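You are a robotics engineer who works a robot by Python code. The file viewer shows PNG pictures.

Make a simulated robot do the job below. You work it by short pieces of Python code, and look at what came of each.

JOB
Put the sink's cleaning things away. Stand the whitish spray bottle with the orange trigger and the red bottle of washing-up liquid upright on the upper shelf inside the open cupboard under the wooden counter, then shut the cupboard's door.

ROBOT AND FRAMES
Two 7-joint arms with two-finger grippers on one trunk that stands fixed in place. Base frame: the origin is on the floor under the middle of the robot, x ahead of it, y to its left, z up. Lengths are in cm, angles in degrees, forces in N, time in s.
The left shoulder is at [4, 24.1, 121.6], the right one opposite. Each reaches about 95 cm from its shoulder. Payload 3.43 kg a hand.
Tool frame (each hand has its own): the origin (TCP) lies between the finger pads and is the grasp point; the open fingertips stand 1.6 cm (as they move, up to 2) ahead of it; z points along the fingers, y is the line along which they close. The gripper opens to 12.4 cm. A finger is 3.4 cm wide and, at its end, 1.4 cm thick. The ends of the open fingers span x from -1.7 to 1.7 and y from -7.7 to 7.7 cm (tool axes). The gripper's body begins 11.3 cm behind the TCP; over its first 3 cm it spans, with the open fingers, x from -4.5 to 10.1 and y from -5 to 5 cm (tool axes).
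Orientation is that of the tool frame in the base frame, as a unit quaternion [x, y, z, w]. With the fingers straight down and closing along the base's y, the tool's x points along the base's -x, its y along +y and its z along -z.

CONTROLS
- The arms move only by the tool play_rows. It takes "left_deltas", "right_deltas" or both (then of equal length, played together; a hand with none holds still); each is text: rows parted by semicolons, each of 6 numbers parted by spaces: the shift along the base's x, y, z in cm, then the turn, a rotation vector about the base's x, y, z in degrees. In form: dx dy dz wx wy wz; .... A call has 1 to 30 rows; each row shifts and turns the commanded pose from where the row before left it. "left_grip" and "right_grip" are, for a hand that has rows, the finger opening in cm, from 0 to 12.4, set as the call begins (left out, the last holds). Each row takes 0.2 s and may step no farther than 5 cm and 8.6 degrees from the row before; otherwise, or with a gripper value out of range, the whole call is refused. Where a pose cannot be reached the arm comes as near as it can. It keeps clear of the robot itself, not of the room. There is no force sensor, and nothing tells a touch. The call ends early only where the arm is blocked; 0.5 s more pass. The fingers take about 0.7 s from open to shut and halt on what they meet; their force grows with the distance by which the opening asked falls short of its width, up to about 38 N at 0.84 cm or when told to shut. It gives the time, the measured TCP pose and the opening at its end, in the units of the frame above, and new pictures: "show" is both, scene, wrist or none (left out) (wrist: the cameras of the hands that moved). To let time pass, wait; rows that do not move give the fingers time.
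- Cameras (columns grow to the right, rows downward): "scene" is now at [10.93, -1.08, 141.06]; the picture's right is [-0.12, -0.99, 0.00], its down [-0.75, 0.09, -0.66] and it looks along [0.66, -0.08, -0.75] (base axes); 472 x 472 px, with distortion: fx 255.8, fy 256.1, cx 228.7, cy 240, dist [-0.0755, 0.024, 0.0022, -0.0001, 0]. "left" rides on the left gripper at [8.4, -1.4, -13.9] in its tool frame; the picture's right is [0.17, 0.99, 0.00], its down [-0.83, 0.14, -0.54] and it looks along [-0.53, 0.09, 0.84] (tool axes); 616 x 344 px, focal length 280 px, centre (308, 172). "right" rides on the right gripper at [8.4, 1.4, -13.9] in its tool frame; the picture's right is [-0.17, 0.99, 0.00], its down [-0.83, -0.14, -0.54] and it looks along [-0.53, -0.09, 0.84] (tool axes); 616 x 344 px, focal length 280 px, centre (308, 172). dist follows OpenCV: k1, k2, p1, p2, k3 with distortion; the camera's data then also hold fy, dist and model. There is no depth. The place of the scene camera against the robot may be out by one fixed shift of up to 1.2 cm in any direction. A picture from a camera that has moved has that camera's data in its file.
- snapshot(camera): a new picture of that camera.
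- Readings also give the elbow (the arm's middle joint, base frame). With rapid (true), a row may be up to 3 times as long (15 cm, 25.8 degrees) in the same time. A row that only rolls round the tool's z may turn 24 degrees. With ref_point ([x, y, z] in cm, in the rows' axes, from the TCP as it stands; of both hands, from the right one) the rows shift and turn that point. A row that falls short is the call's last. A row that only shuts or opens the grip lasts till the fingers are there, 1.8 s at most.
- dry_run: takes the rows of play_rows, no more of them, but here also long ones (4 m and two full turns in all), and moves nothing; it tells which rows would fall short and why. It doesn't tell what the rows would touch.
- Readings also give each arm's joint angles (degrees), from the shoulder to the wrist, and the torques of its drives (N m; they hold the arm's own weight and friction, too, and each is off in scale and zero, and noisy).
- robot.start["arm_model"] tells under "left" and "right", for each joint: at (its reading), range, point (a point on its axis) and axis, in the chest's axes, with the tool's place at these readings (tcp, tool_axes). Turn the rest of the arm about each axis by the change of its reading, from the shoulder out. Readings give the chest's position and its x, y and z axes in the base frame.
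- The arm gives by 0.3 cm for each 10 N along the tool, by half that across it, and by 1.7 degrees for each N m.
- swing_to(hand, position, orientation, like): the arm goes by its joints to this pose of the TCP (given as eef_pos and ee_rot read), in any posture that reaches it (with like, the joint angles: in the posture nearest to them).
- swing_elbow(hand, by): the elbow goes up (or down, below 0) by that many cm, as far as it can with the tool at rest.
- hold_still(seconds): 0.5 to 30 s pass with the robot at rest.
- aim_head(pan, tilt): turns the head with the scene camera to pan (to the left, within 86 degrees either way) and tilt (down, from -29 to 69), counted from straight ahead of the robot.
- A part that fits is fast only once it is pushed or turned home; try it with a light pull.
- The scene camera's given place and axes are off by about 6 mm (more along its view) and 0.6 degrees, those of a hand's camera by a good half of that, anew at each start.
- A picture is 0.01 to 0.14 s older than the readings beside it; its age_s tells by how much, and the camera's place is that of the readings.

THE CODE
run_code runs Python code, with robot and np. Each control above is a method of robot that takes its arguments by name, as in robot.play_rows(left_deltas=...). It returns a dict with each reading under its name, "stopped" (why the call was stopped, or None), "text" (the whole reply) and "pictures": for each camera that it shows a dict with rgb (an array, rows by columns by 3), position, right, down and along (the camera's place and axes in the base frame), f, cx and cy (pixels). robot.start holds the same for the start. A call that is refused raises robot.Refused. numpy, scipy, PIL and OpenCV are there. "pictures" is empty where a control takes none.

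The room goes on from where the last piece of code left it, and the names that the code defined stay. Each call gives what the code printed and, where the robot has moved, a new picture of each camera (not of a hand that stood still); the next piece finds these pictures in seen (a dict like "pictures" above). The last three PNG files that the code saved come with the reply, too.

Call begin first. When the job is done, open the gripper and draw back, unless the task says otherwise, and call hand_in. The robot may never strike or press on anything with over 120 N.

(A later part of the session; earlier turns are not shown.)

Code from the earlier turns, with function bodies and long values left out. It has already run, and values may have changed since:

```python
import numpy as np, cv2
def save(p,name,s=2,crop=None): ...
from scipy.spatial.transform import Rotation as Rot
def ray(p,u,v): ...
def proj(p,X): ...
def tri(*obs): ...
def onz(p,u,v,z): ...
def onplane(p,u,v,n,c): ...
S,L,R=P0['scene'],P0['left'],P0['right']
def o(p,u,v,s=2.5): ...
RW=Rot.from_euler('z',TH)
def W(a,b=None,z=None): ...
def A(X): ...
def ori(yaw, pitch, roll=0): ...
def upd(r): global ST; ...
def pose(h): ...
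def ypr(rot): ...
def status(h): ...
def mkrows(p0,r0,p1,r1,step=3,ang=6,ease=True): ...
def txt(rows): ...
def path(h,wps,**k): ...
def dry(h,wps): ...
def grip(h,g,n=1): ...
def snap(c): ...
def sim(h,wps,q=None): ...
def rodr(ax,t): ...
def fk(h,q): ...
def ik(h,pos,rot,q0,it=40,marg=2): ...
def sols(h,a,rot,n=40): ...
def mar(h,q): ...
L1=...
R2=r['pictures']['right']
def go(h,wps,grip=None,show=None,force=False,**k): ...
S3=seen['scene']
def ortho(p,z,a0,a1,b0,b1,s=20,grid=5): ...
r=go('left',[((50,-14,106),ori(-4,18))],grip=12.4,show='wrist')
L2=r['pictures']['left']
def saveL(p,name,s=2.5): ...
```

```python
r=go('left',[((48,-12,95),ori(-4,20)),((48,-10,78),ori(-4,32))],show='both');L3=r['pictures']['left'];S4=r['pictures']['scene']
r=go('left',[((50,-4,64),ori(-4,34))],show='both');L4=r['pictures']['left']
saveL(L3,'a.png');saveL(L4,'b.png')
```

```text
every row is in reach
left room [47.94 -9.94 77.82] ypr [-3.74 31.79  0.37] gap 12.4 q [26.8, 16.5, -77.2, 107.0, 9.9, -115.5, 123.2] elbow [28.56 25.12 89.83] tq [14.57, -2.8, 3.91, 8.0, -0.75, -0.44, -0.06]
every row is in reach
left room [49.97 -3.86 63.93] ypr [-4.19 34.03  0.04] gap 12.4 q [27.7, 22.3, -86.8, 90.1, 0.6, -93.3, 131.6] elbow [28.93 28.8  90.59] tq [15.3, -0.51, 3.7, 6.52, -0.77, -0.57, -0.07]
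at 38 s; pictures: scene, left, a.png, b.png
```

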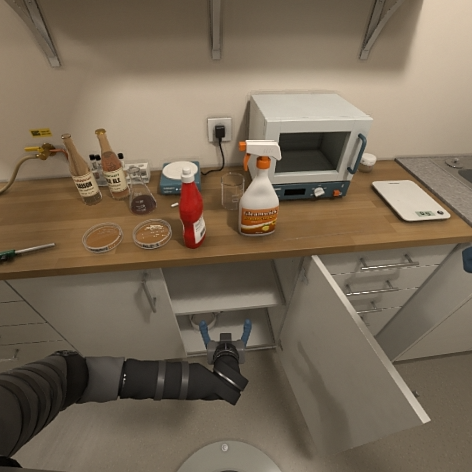

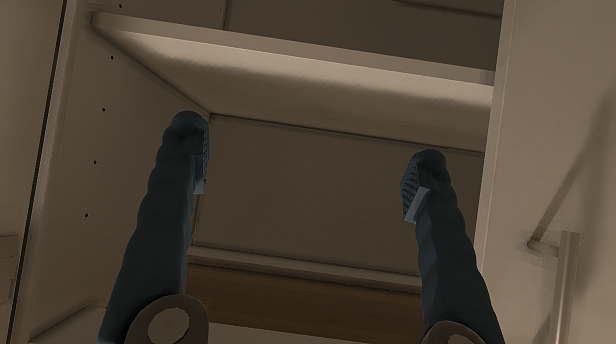

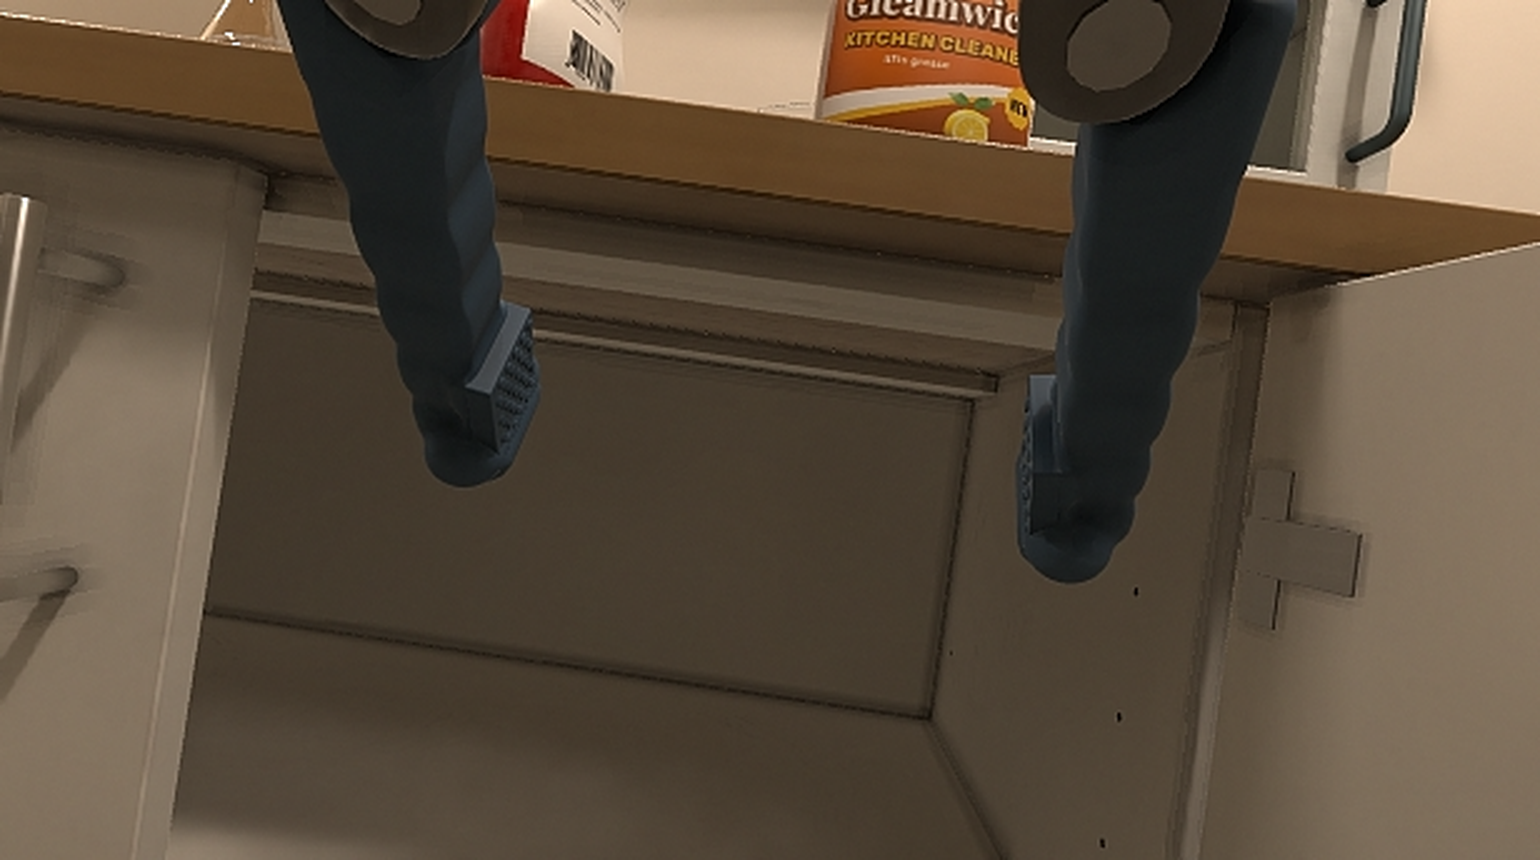

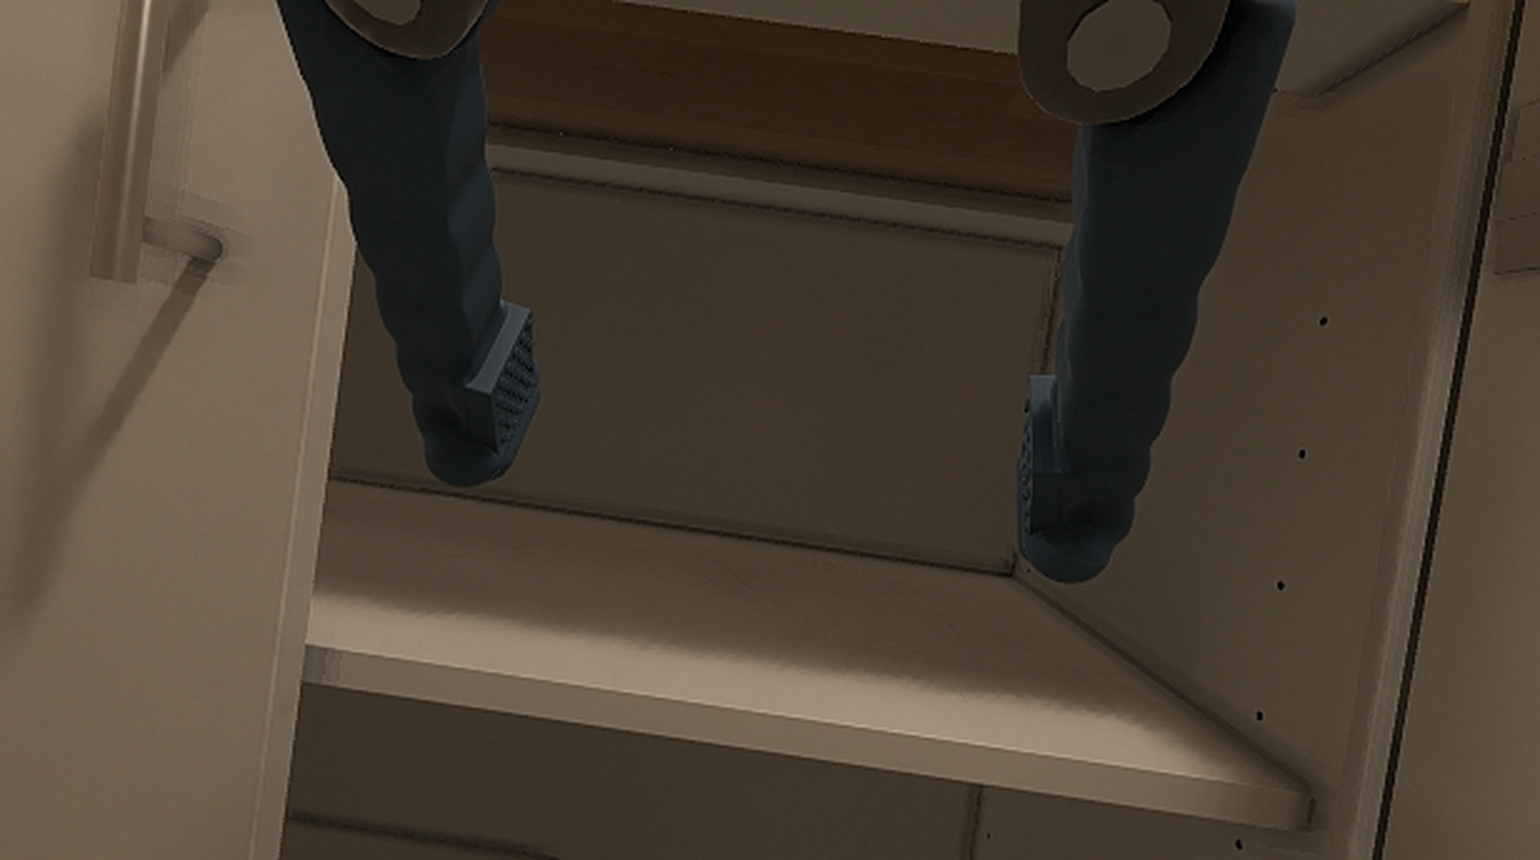

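```python
def f(p,u,v,s=2.5): return (p,615-((u+.5)/s-.5),343-((v+.5)/s-.5))
nA=W(1,0,0);nB=W(0,1,0)
def ona(ob,a): return A(onplane(*ob,nA,a))
for nm,ob in {'shelf back corner':[f(L3,930,718),f(L4,1013,575)],'shelf front corner':[f(L4,1313,794),o(L,415,223),o(R,780,380),o(R2,682,243)],
 'hole':[f(L3,1136,592),f(L4,1323,321)],'rail back':[f(L3,1000,375),f(L4,1318,97)],'handle low':[f(L4,115,280),o(L,820,195),o(R2,1106,140)],'top back':[f(L3,973,402),f(L4,1060,248)],
 'nozzle':[o(L1,263,698),o(R2,936,607),f(L2,696,310)],'trig':[f(L2,709,430),o(R2,886,535),o(L1,299,597)],'lemon':[o(L1,337,396),o(R,929,594),o(R2,778,379),f(L3,966,125)]}.items():
    X,e=tri(*ob);print(nm,A(X),e)
print('shelf front edge',ona(f(L4,305,645),62.3),ona(f(L4,1313,794),62.3))
print('rail',ona(f(L3,262,212),61),ona(f(L3,700,268),61),ona(f(L3,1232,341),61))
print('counter',ona(f(L3,700,105),56.7),ona(f(L3,700,180),56.7))
print('left door edge',ona(f(L3,235,178),59.3),ona(f(L3,127,850),59.3),ona(f(L4,252,850),59.3))
def elev(p,a,b0,b1,z0,z1,s=25,yaw=0,c=(0,0),grid=2):
    zz,bb=np.meshgrid(np.arange(z1,z0,-1/s),np.arange(b1,b0,-1/s),indexing='ij')
    X=np.stack([np.full(zz.size,a),bb.ravel(),zz.ravel()],1)
    X=Rot.from_euler('z',yaw,degrees=True).apply(X)+[c[0],c[1],0]
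    uv=proj(p,RW.apply(X)).reshape(*zz.shape,2).astype(np.float32)
    im=cv2.remap(p['rgb'],uv[...,0],uv[...,1],cv2.INTER_CUBIC)
    for z in range(int(np.ceil(z0/grid)*grid),int(z1)+1,grid):
        for b in range(int(np.ceil(b0/grid)*grid),int(b1)+1,grid):
            cc=(int((b1-b)*s),int((z1-z)*s));cv2.drawMarker(im,cc,(0,255,0),cv2.MARKER_CROSS,5,1)
            if z==np.ceil((z0+.1)/grid)*grid: cv2.putText(im,str(b),(cc[0]-8,cc[1]+14),0,.4,(0,255,255),1)
            if b==np.floor((b1-.1)/grid)*grid: cv2.putText(im,str(z),(cc[0]-20,cc[1]+12),0,.4,(255,255,0),1)
    return im
save(np.hstack([elev(L2,65.7,-23,-5,89,120),elev(S3,65.7,-23,-5,89,120),elev(L2,0,-7,7,89,120,yaw=78,c=(63.4,3.1))]),'a.png',1.2)
```

```text
shelf back corner [102.68 -28.88  51.87] [0.02, 0.02]
shelf front corner [ 62.99 -28.49  52.01] [0.1, 0.32, 0.45, 0.41]
hole [ 67.51 -29.01  72.56] [0.0, 0.0]
rail back [ 59.76 -20.15  80.11] [2.15, 2.15]
handle low [56.33 18.62 66.24] [0.36, 0.34, 0.34]
top back [102.22 -28.72  83.97] [0.13, 0.13]
nozzle [ 66.05  -9.05 115.73] [0.14, 0.25, 0.16]
trig [ 65.88 -10.81 109.76] [0.15, 0.24, 0.16]
lemon [ 63.3  -16.6   93.07] [0.18, 0.12, 0.08, 0.1]
shelf front edge [62.3  14.28 52.45] [ 62.3 -27.8  52.3]
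rail [61.   12.9  84.42] [61.   -5.89 84.49] [ 61.   -28.15  84.35]
counter [56.7  -5.73 89.33] [56.7  -6.09 86.66]
left door edge [59.3  12.84 85.26] [59.3  13.33 58.18] [59.3  13.44 45.69]
at 38 s; pictures: a.png
```

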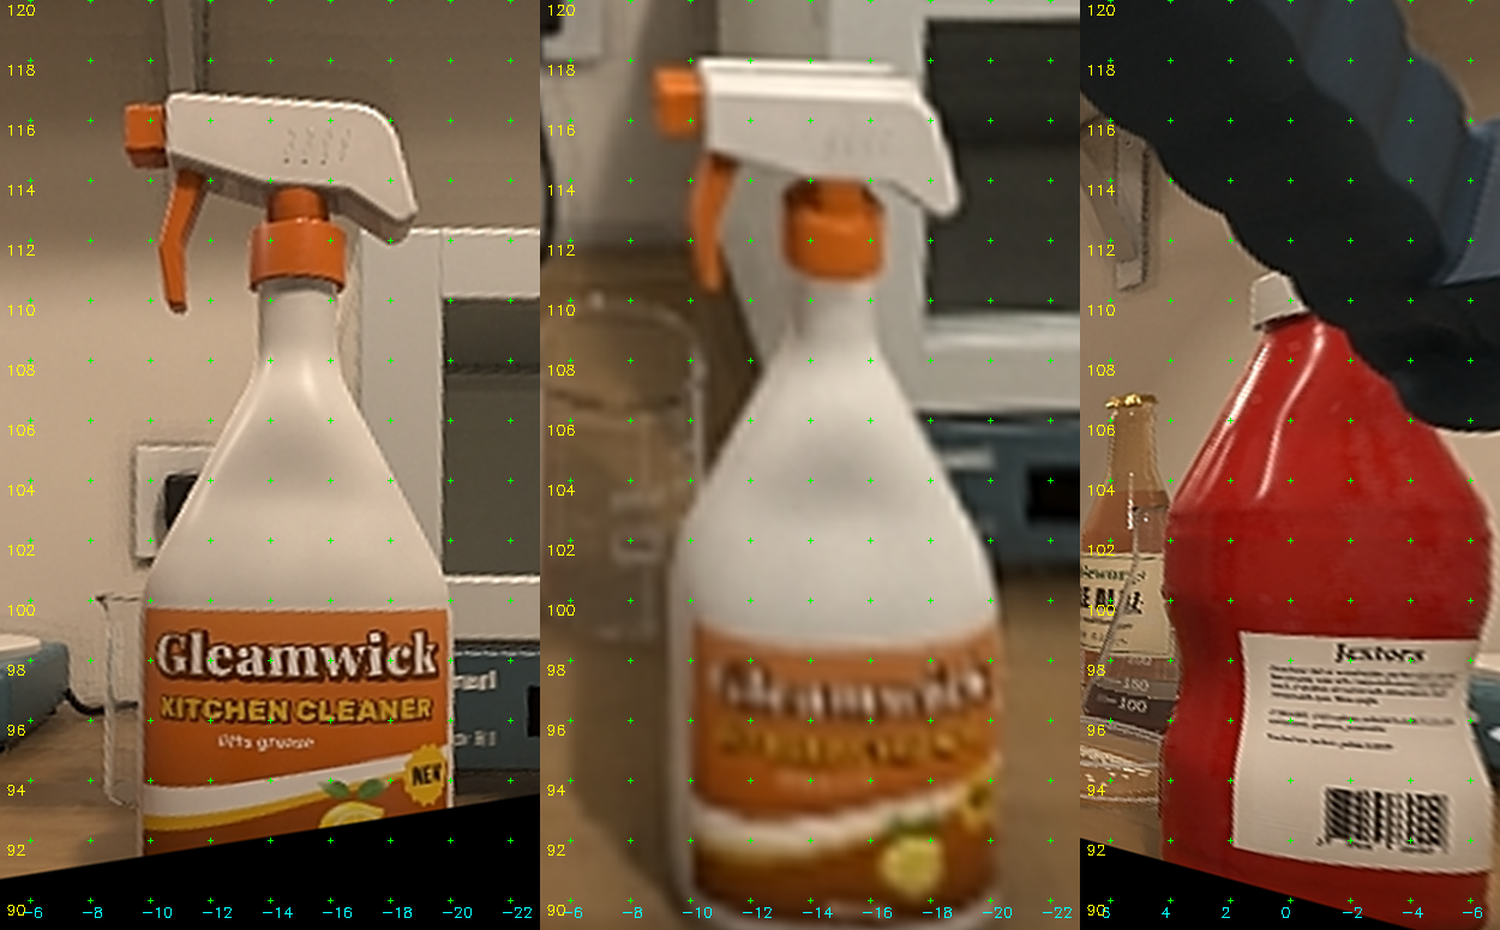

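```python
ims=[ortho(p,116.8,60,72,-22,-6,40,2) for p in (L1,R2)]
ims2=[ortho(p,90.1,58,70,-22,-6,40,2) for p in (L1,R2)]
save(np.vstack([np.hstack(ims),np.hstack(ims2)]),'a.png',1)
r=go('left',[((48,-10,80),ori(-4,25)),((49,-14,96),ori(0,20)),((54,-14.7,103),ori(0,20))],show='both');L5=r['pictures']['left']
saveL(L5,'b.png')
```

```text
every row is in reach
left room [ 54.05 -14.9  103.1 ] ypr [-0.19 20.1  -0.36] gap 12.4 q [37.4, -0.1, -59.7, 113.6, 14.8, -135.9, 107.5] elbow [32.27 13.1  93.41] tq [19.34, -6.41, 3.55, 5.94, -0.8, -0.21, 0.02]
at 43 s; pictures: scene, left, a.png, b.png
```

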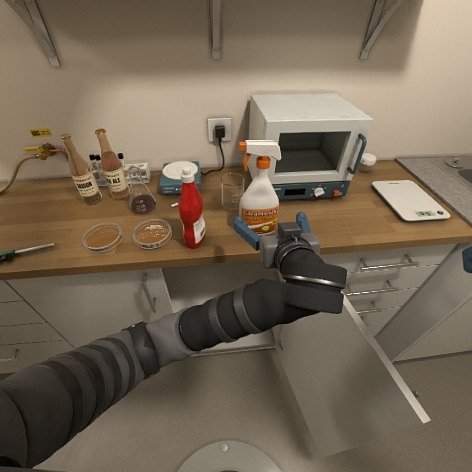

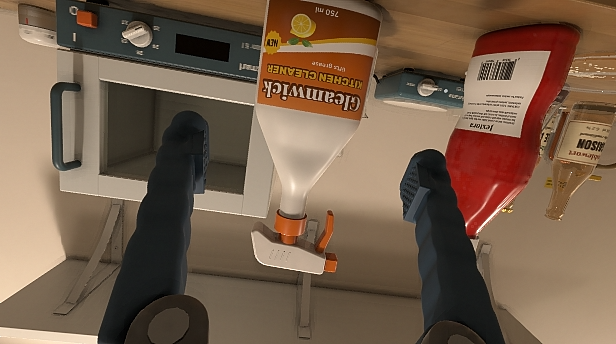

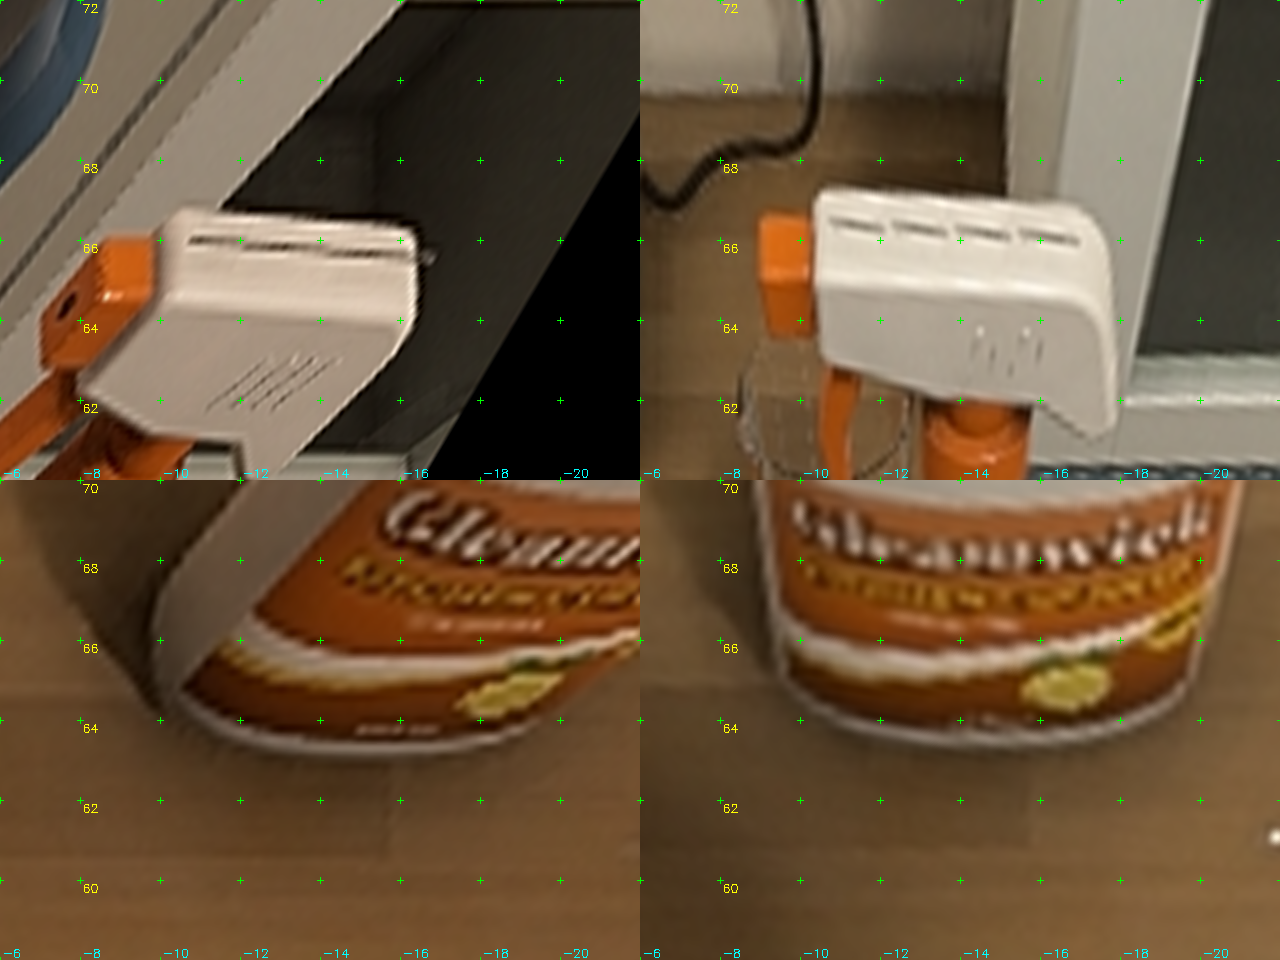

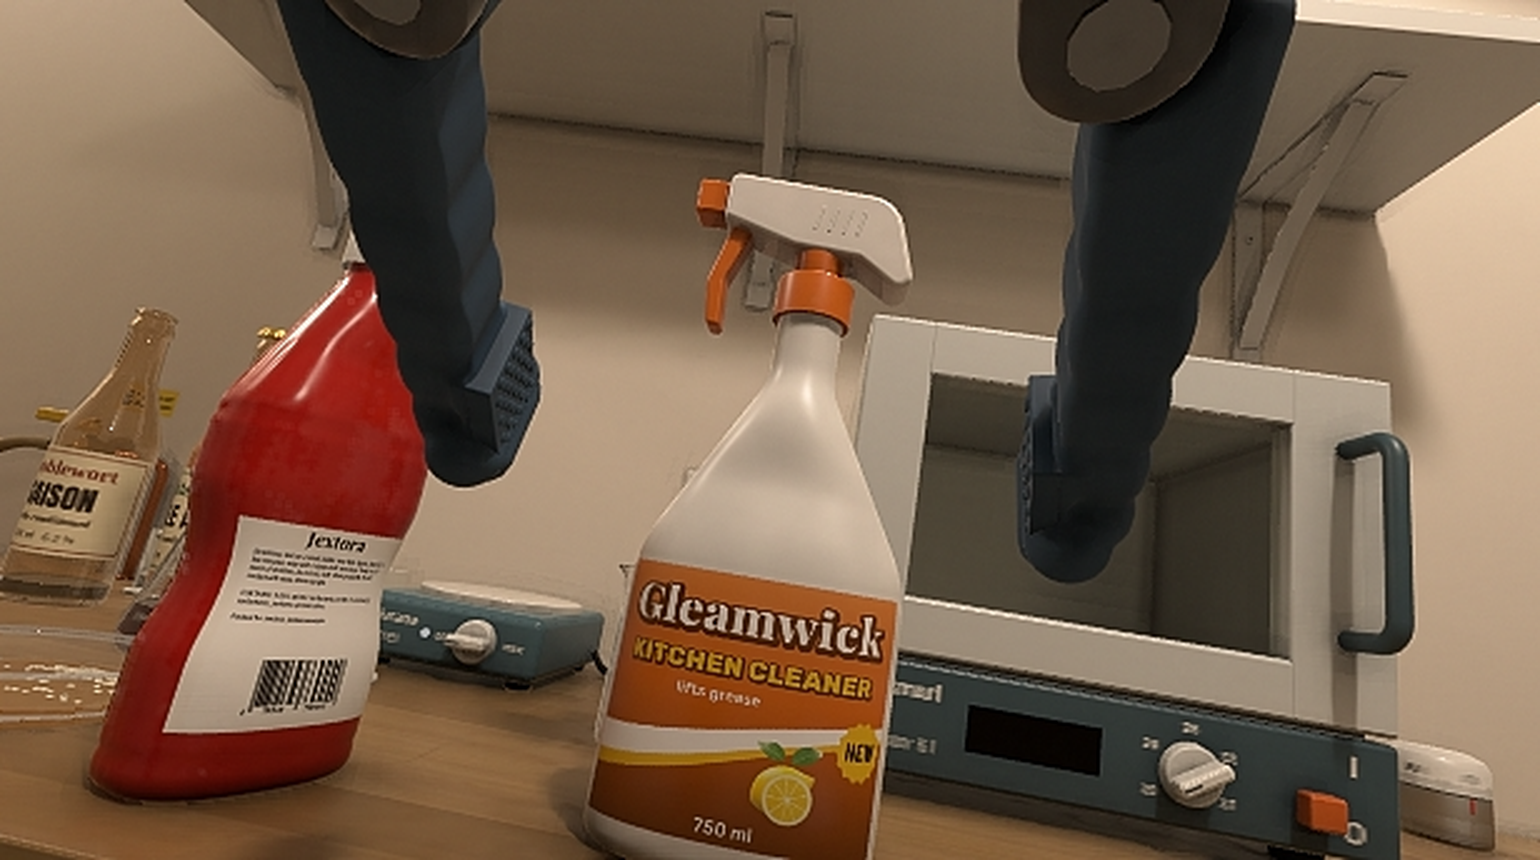

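```python
r=go('left',[((60,-14.5,99.5),ori(-2,20))],show='both',step=2);L6=r['pictures']['left']
saveL(L6,'b.png')
save(np.hstack([elev(L5,65.6,-23,-5,89,110,40),elev(L6,65.6,-23,-5,89,110,40)]),'a.png',1)
```

```text
every row is in reach
left room [ 60.07 -14.63  99.47] ypr [-1.85 19.65  0.21] gap 12.4 q [43.4, 7.9, -63.1, 106.5, 16.5, -122.4, 109.0] elbow [35.97 17.44 95.8 ] tq [22.13, -3.74, 4.34, 6.14, -0.78, -0.23, 0.01]
at 44 s; pictures: scene, left, b.png, a.png
```

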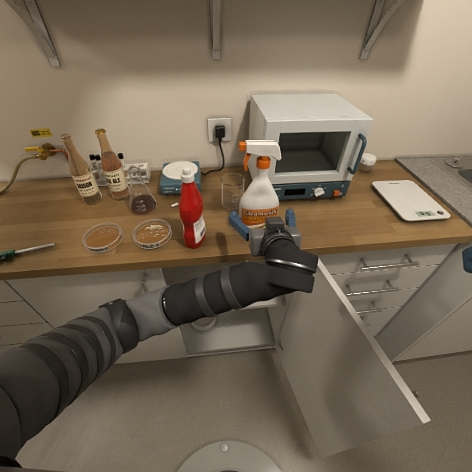

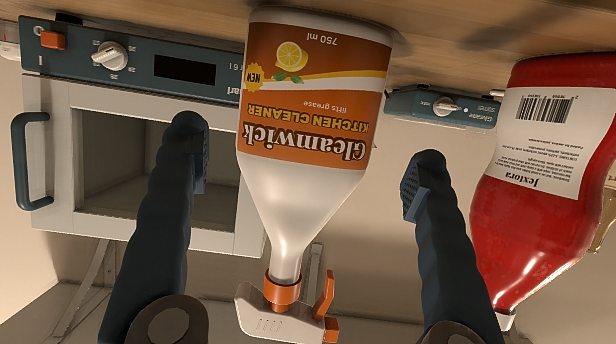

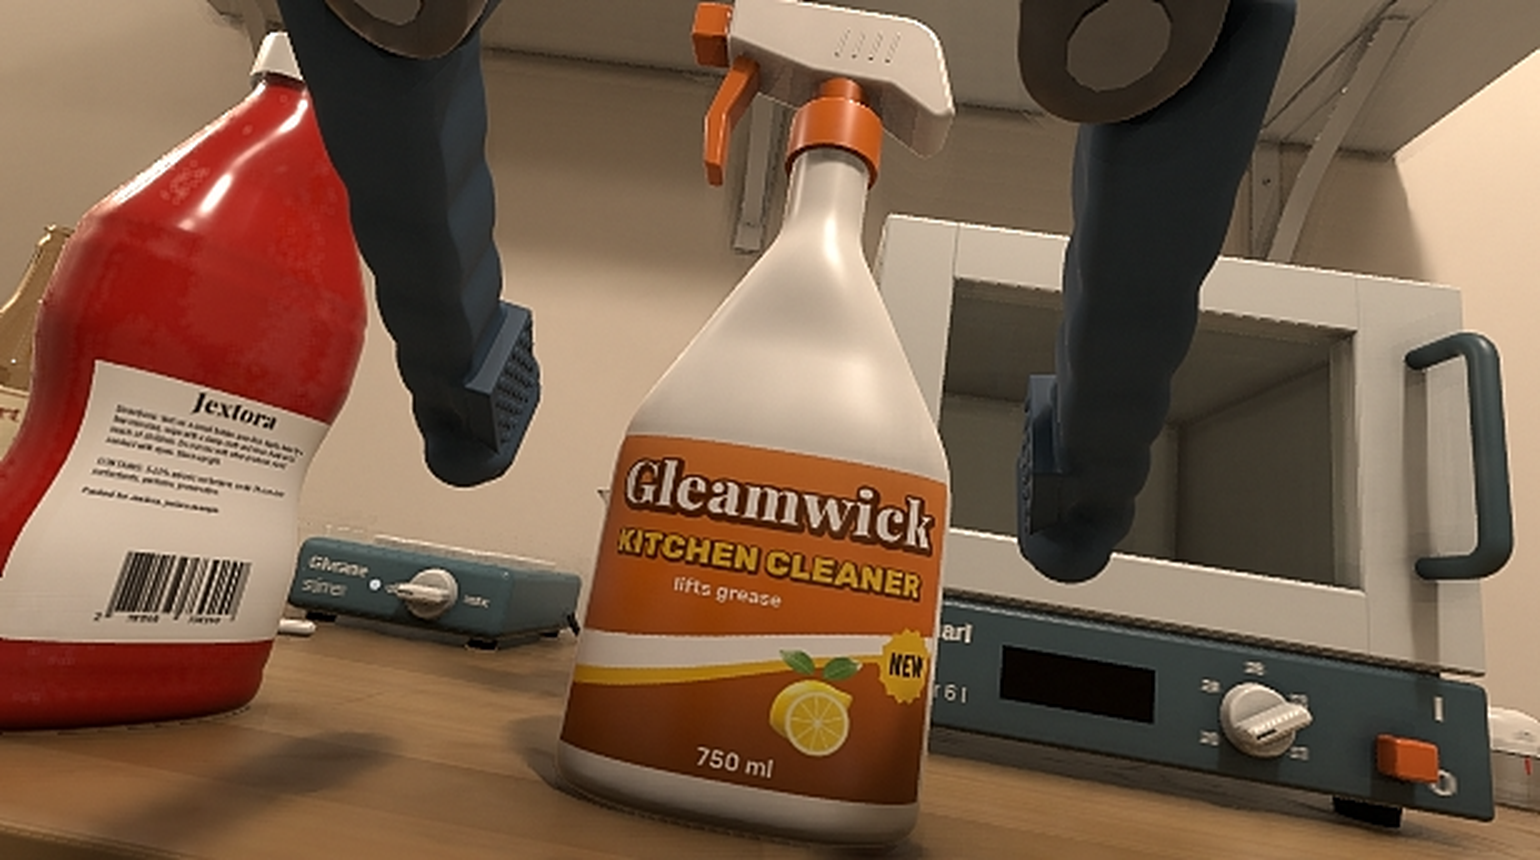

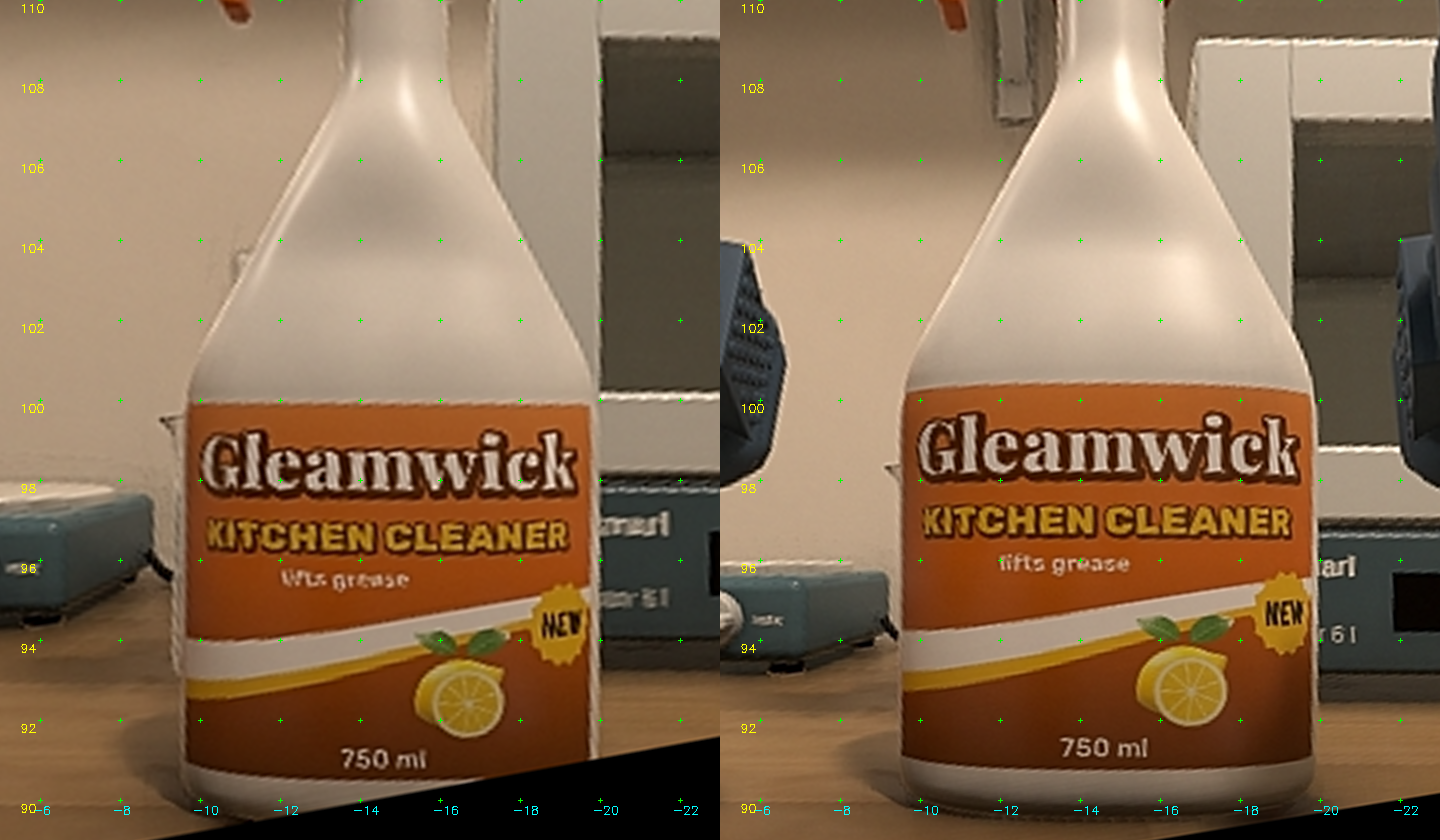

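```python
r=go('left',[((65.8,-14.65,98.7),ori(-2,20))],show='both',step=1.2);L7=r['pictures']['left']
saveL(L7,'b.png');save(r['pictures']['scene'],'a.png',6,(190,130,340,280))
```

```text
every row is in reach
left room [ 65.84 -14.47  98.71] ypr [-2.15 20.27 -0.19] gap 12.4 q [48.7, 10.5, -63.5, 98.3, 17.3, -111.5, 107.2] elbow [38.82 18.47 98.59] tq [24.74, -2.85, 5.08, 6.06, -0.85, -0.22, 0.01]
at 46 s; pictures: scene, left, b.png, a.png
```

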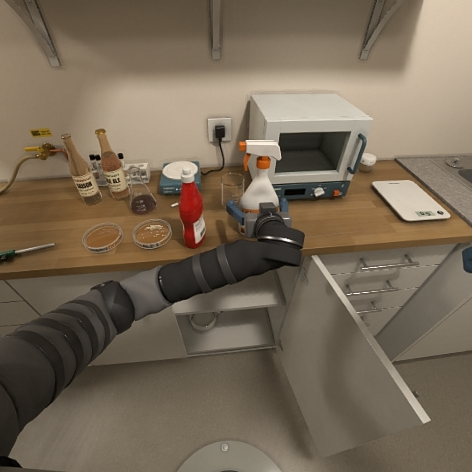

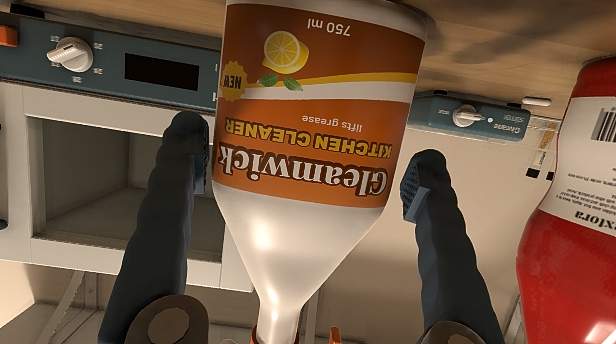

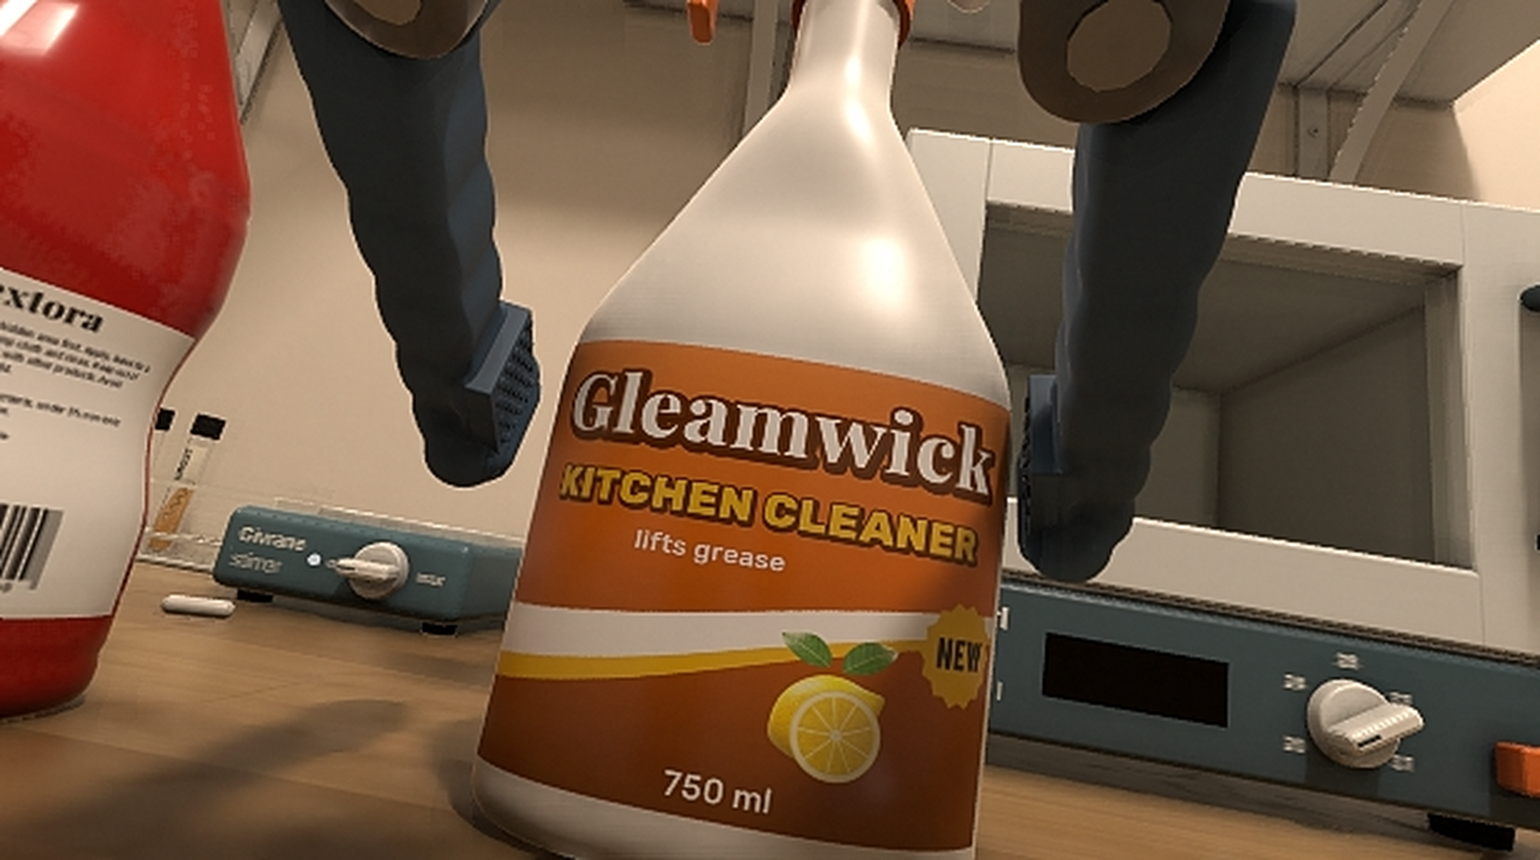

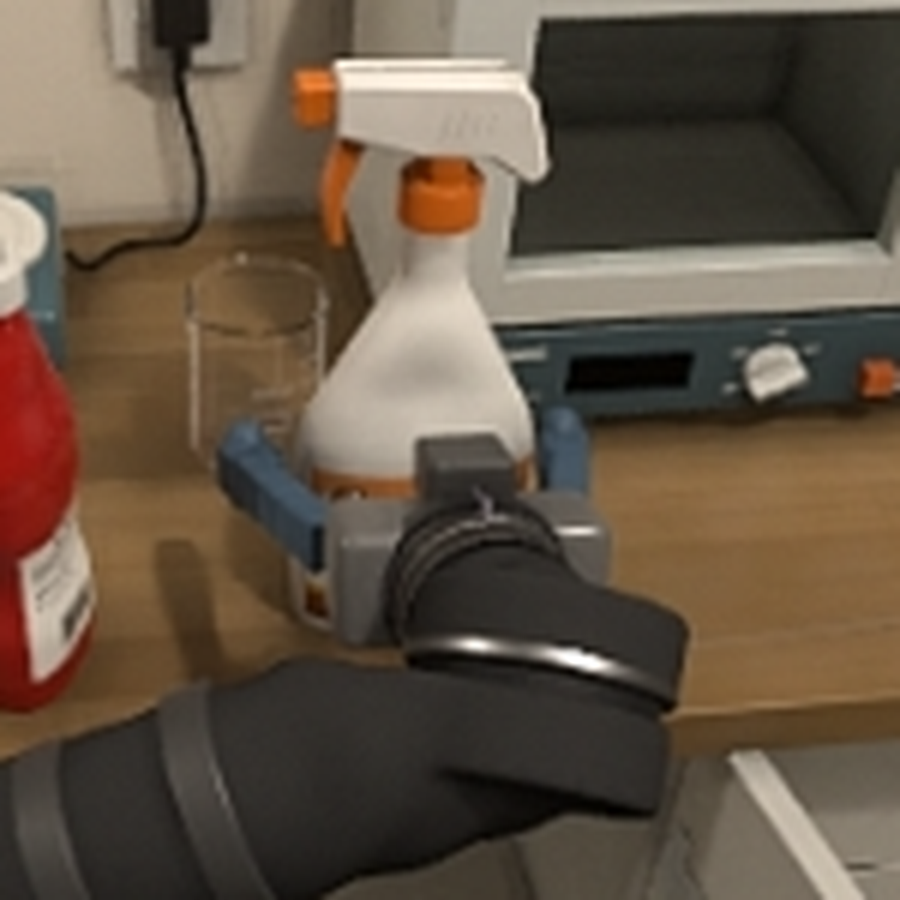

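```python
go('left',[((65.9,-14.7,98.6),ori(-2,20))],grip=11.0)
grip('left',10.2)
r=grip('left',8.8)
r=upd(robot.hold_still(seconds=0.5));status('left')
L8=snap('left');saveL(L8,'b.png');S8=snap('scene');save(S8,'a.png',6,(190,130,340,280))
```

```text
every row is in reach
left room [ 65.9  -14.73  98.59] ypr [-2.16 20.39  0.24] gap 11.01 q [48.9, 10.1, -63.8, 97.6, 17.2, -111.4, 106.9] elbow [38.47 18.47 98.36] tq [24.35, -2.98, 5.07, 6.23, -0.74, -0.41, -0.02]
left room [ 65.88 -14.78  98.59] ypr [-2.16 20.39  0.24] gap 10.58 q [48.9, 10.1, -63.7, 97.6, 17.2, -111.4, 106.9] elbow [38.47 18.47 98.36] tq [24.11, -2.23, 5.36, 5.84, -0.94, -0.44, -0.07]
left room [ 65.88 -14.78  98.59] ypr [-2.16 20.39  0.24] gap 10.58 q [48.9, 10.0, -63.7, 97.6, 17.2, -111.4, 106.9] elbow [38.47 18.47 98.36] tq [24.34, -3.22, 5.29, 5.71, -0.88, -0.49, -0.03]
left room [ 65.88 -14.78  98.59] ypr [-2.16 20.39  0.24] gap 10.58 q [48.9, 10.0, -63.7, 97.6, 17.2, -111.4, 106.9] elbow [38.47 18.47 98.36] tq [24.18, -3.04, 5.13, 5.9, -0.84, -0.41, -0.01]
at 49 s; pictures: scene, left, b.png, a.png
```

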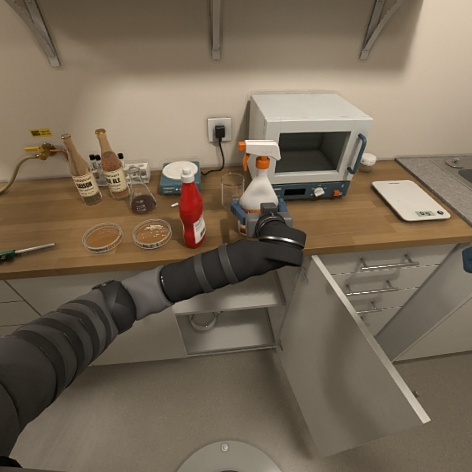

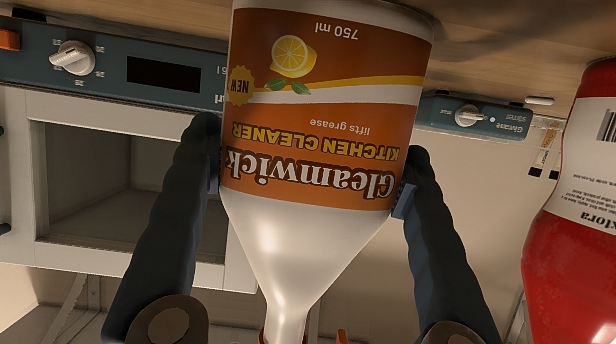

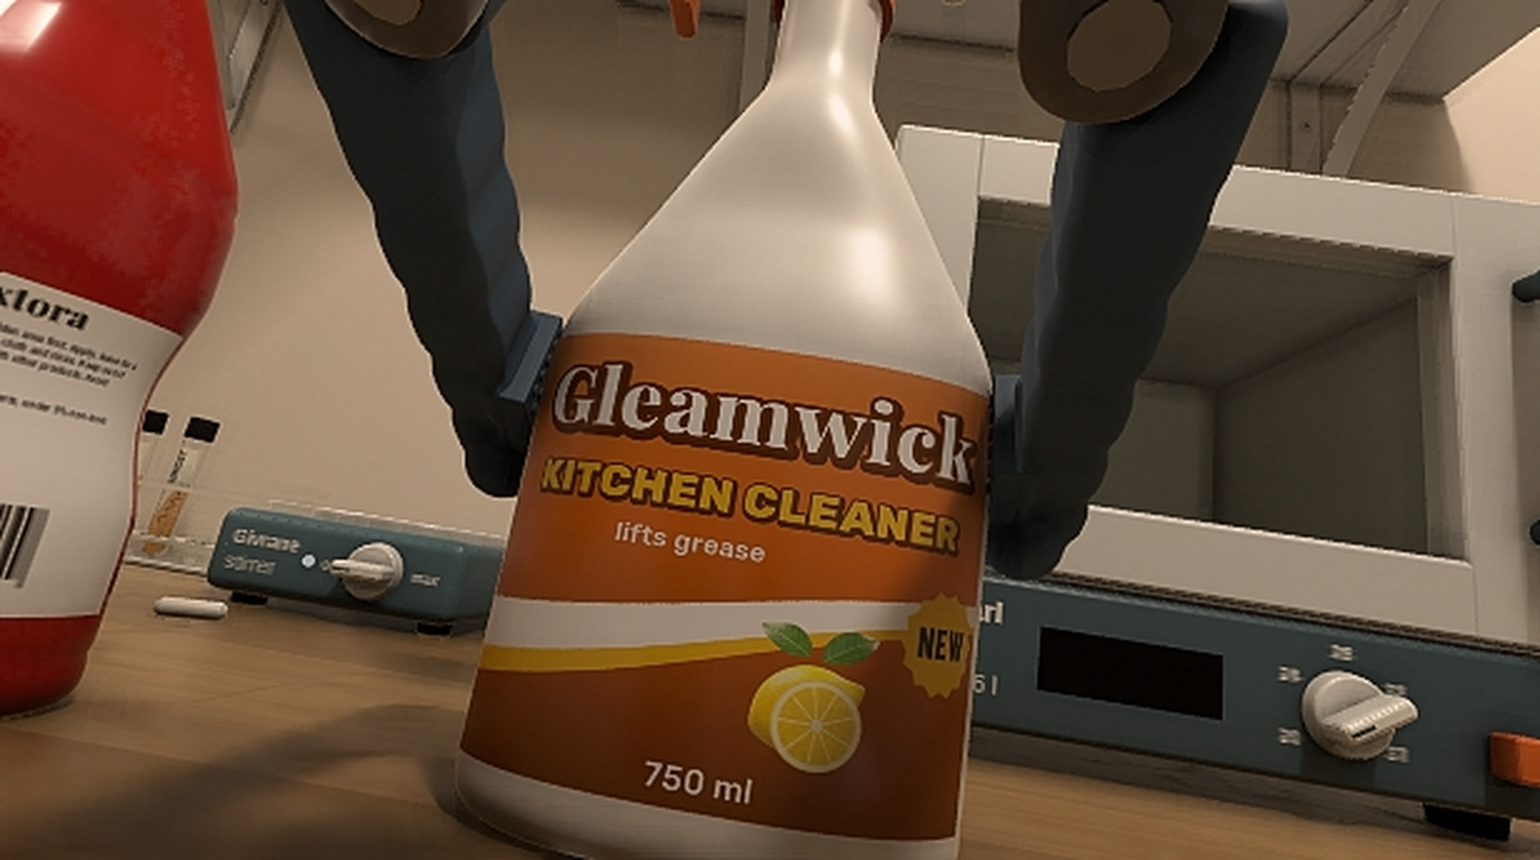

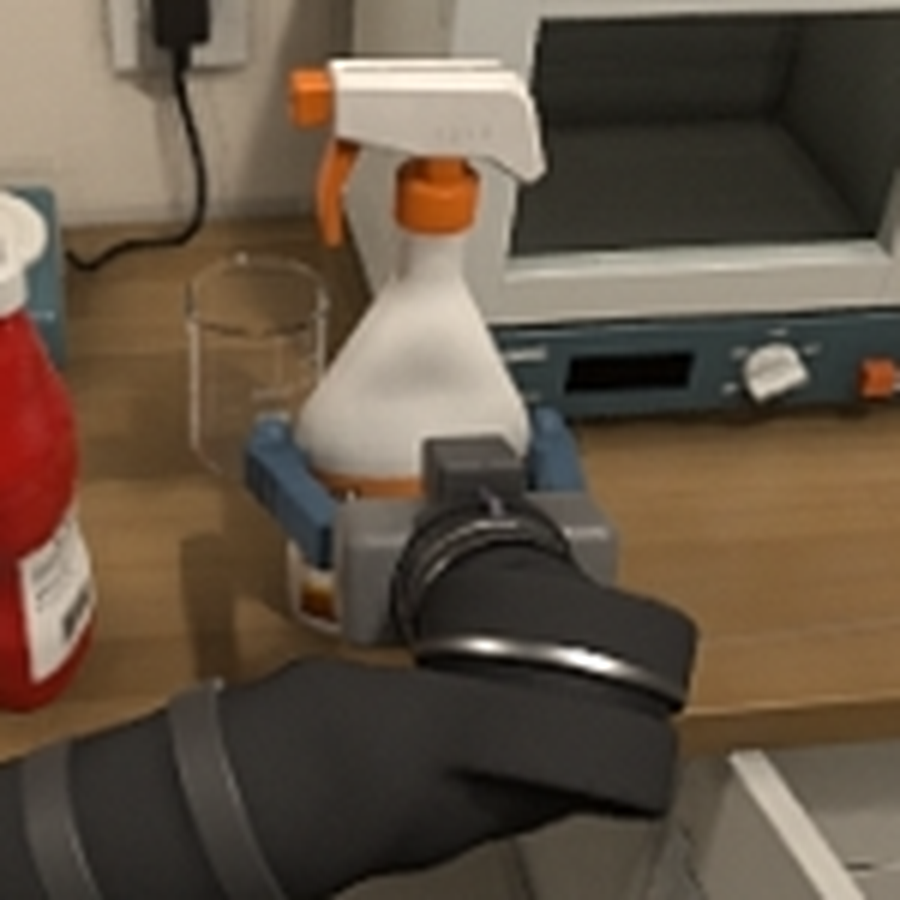

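```python
G_spray=pose('left')
r=go('left',[((65.8,-14.7,101.2),ori(-2,20.2))],step=0.8)
r=upd(robot.hold_still(seconds=1.5));status('left')
L9=snap('left');S9=snap('scene');saveL(L9,'b.png');save(S9,'a.png',6,(190,130,340,280))
```

```text
every row is in reach
left room [ 65.82 -14.75 101.22] ypr [-1.66 19.79 -0.16] gap 10.58 q [49.6, 9.2, -61.7, 99.4, 18.6, -114.3, 106.1] elbow [38.81 17.66 98.95] tq [29.61, -3.72, 6.56, 8.29, -2.19, -1.09, -0.02]
left room [ 65.86 -14.73 101.27] ypr [-2.09 19.96 -0.3 ] gap 10.58 q [49.7, 9.3, -61.6, 99.4, 18.7, -114.3, 105.9] elbow [38.97 17.56 99.13] tq [30.04, -4.25, 6.46, 8.32, -2.2, -0.93, 0.0]
at 52 s; pictures: scene, left, b.png, a.png
```

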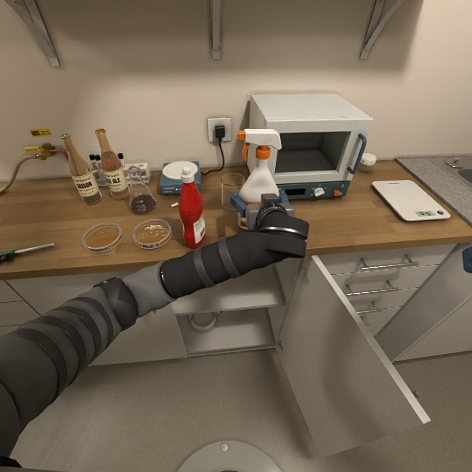

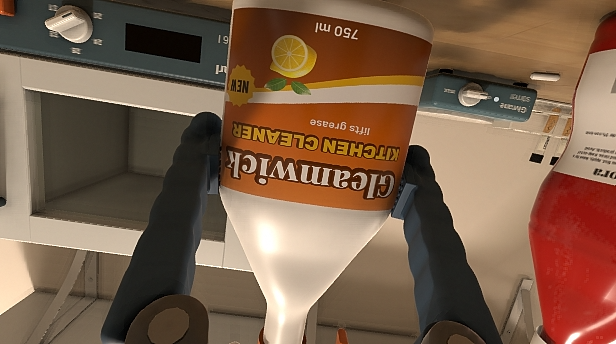

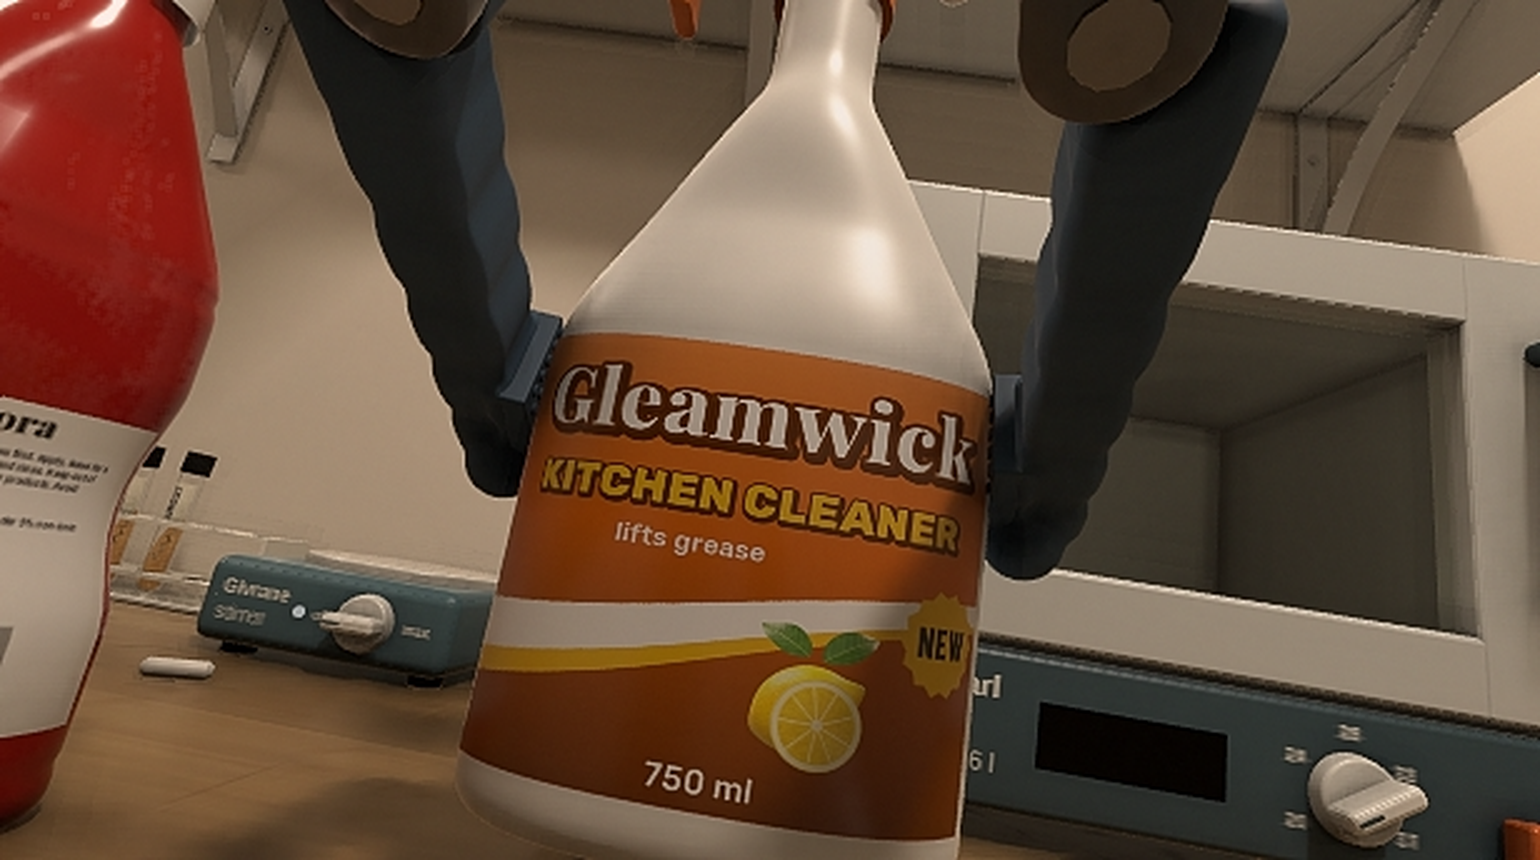

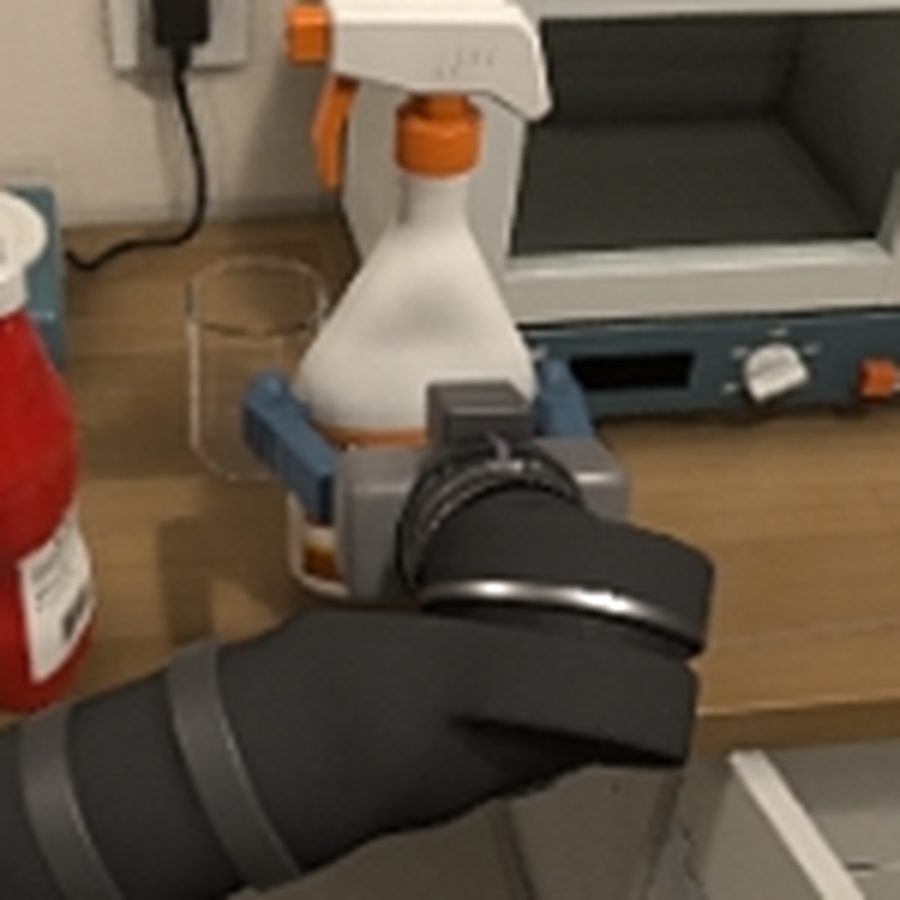

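```python
dry('left',[((49,-13,101.5),ori(-2,20.3)),((49,-11,88),ori(-2,20.3)),((49,1,63.2),ori(-4,20.3)),((70,0,63),ori(-4,20.3)),((70,0,60),ori(-4,20.3))])
r=go('left',[((49,-13,101.5),ori(-2,20.3))],step=2)
r=go('left',[((49,-11,88),ori(-2,20.3)),((49,1,63.2),ori(-4,20.3))],step=2,show='both')
saveL(r['pictures']['left'],'b.png')
```

```text
every row is in reach
every row is in reach
left room [ 48.96 -12.79 101.39] ypr [-1.81 20.31  0.29] gap 10.58 q [30.8, 1.5, -63.1, 122.1, 12.4, -140.5, 107.9] elbow [29.09 14.94 90.89] tq [19.96, -7.99, 3.99, 9.07, -1.86, -1.14, -0.05]
every row is in reach
left room [48.96  0.89 63.35] ypr [-3.8  20.24 -0.16] gap 10.58 q [24.6, 24.7, -93.5, 85.0, -14.6, -98.5, 147.6] elbow [27.36 30.53 90.06] tq [17.38, 0.07, 4.3, 7.95, -2.07, -2.86, -0.04]
at 60 s; pictures: scene, left, b.png
```

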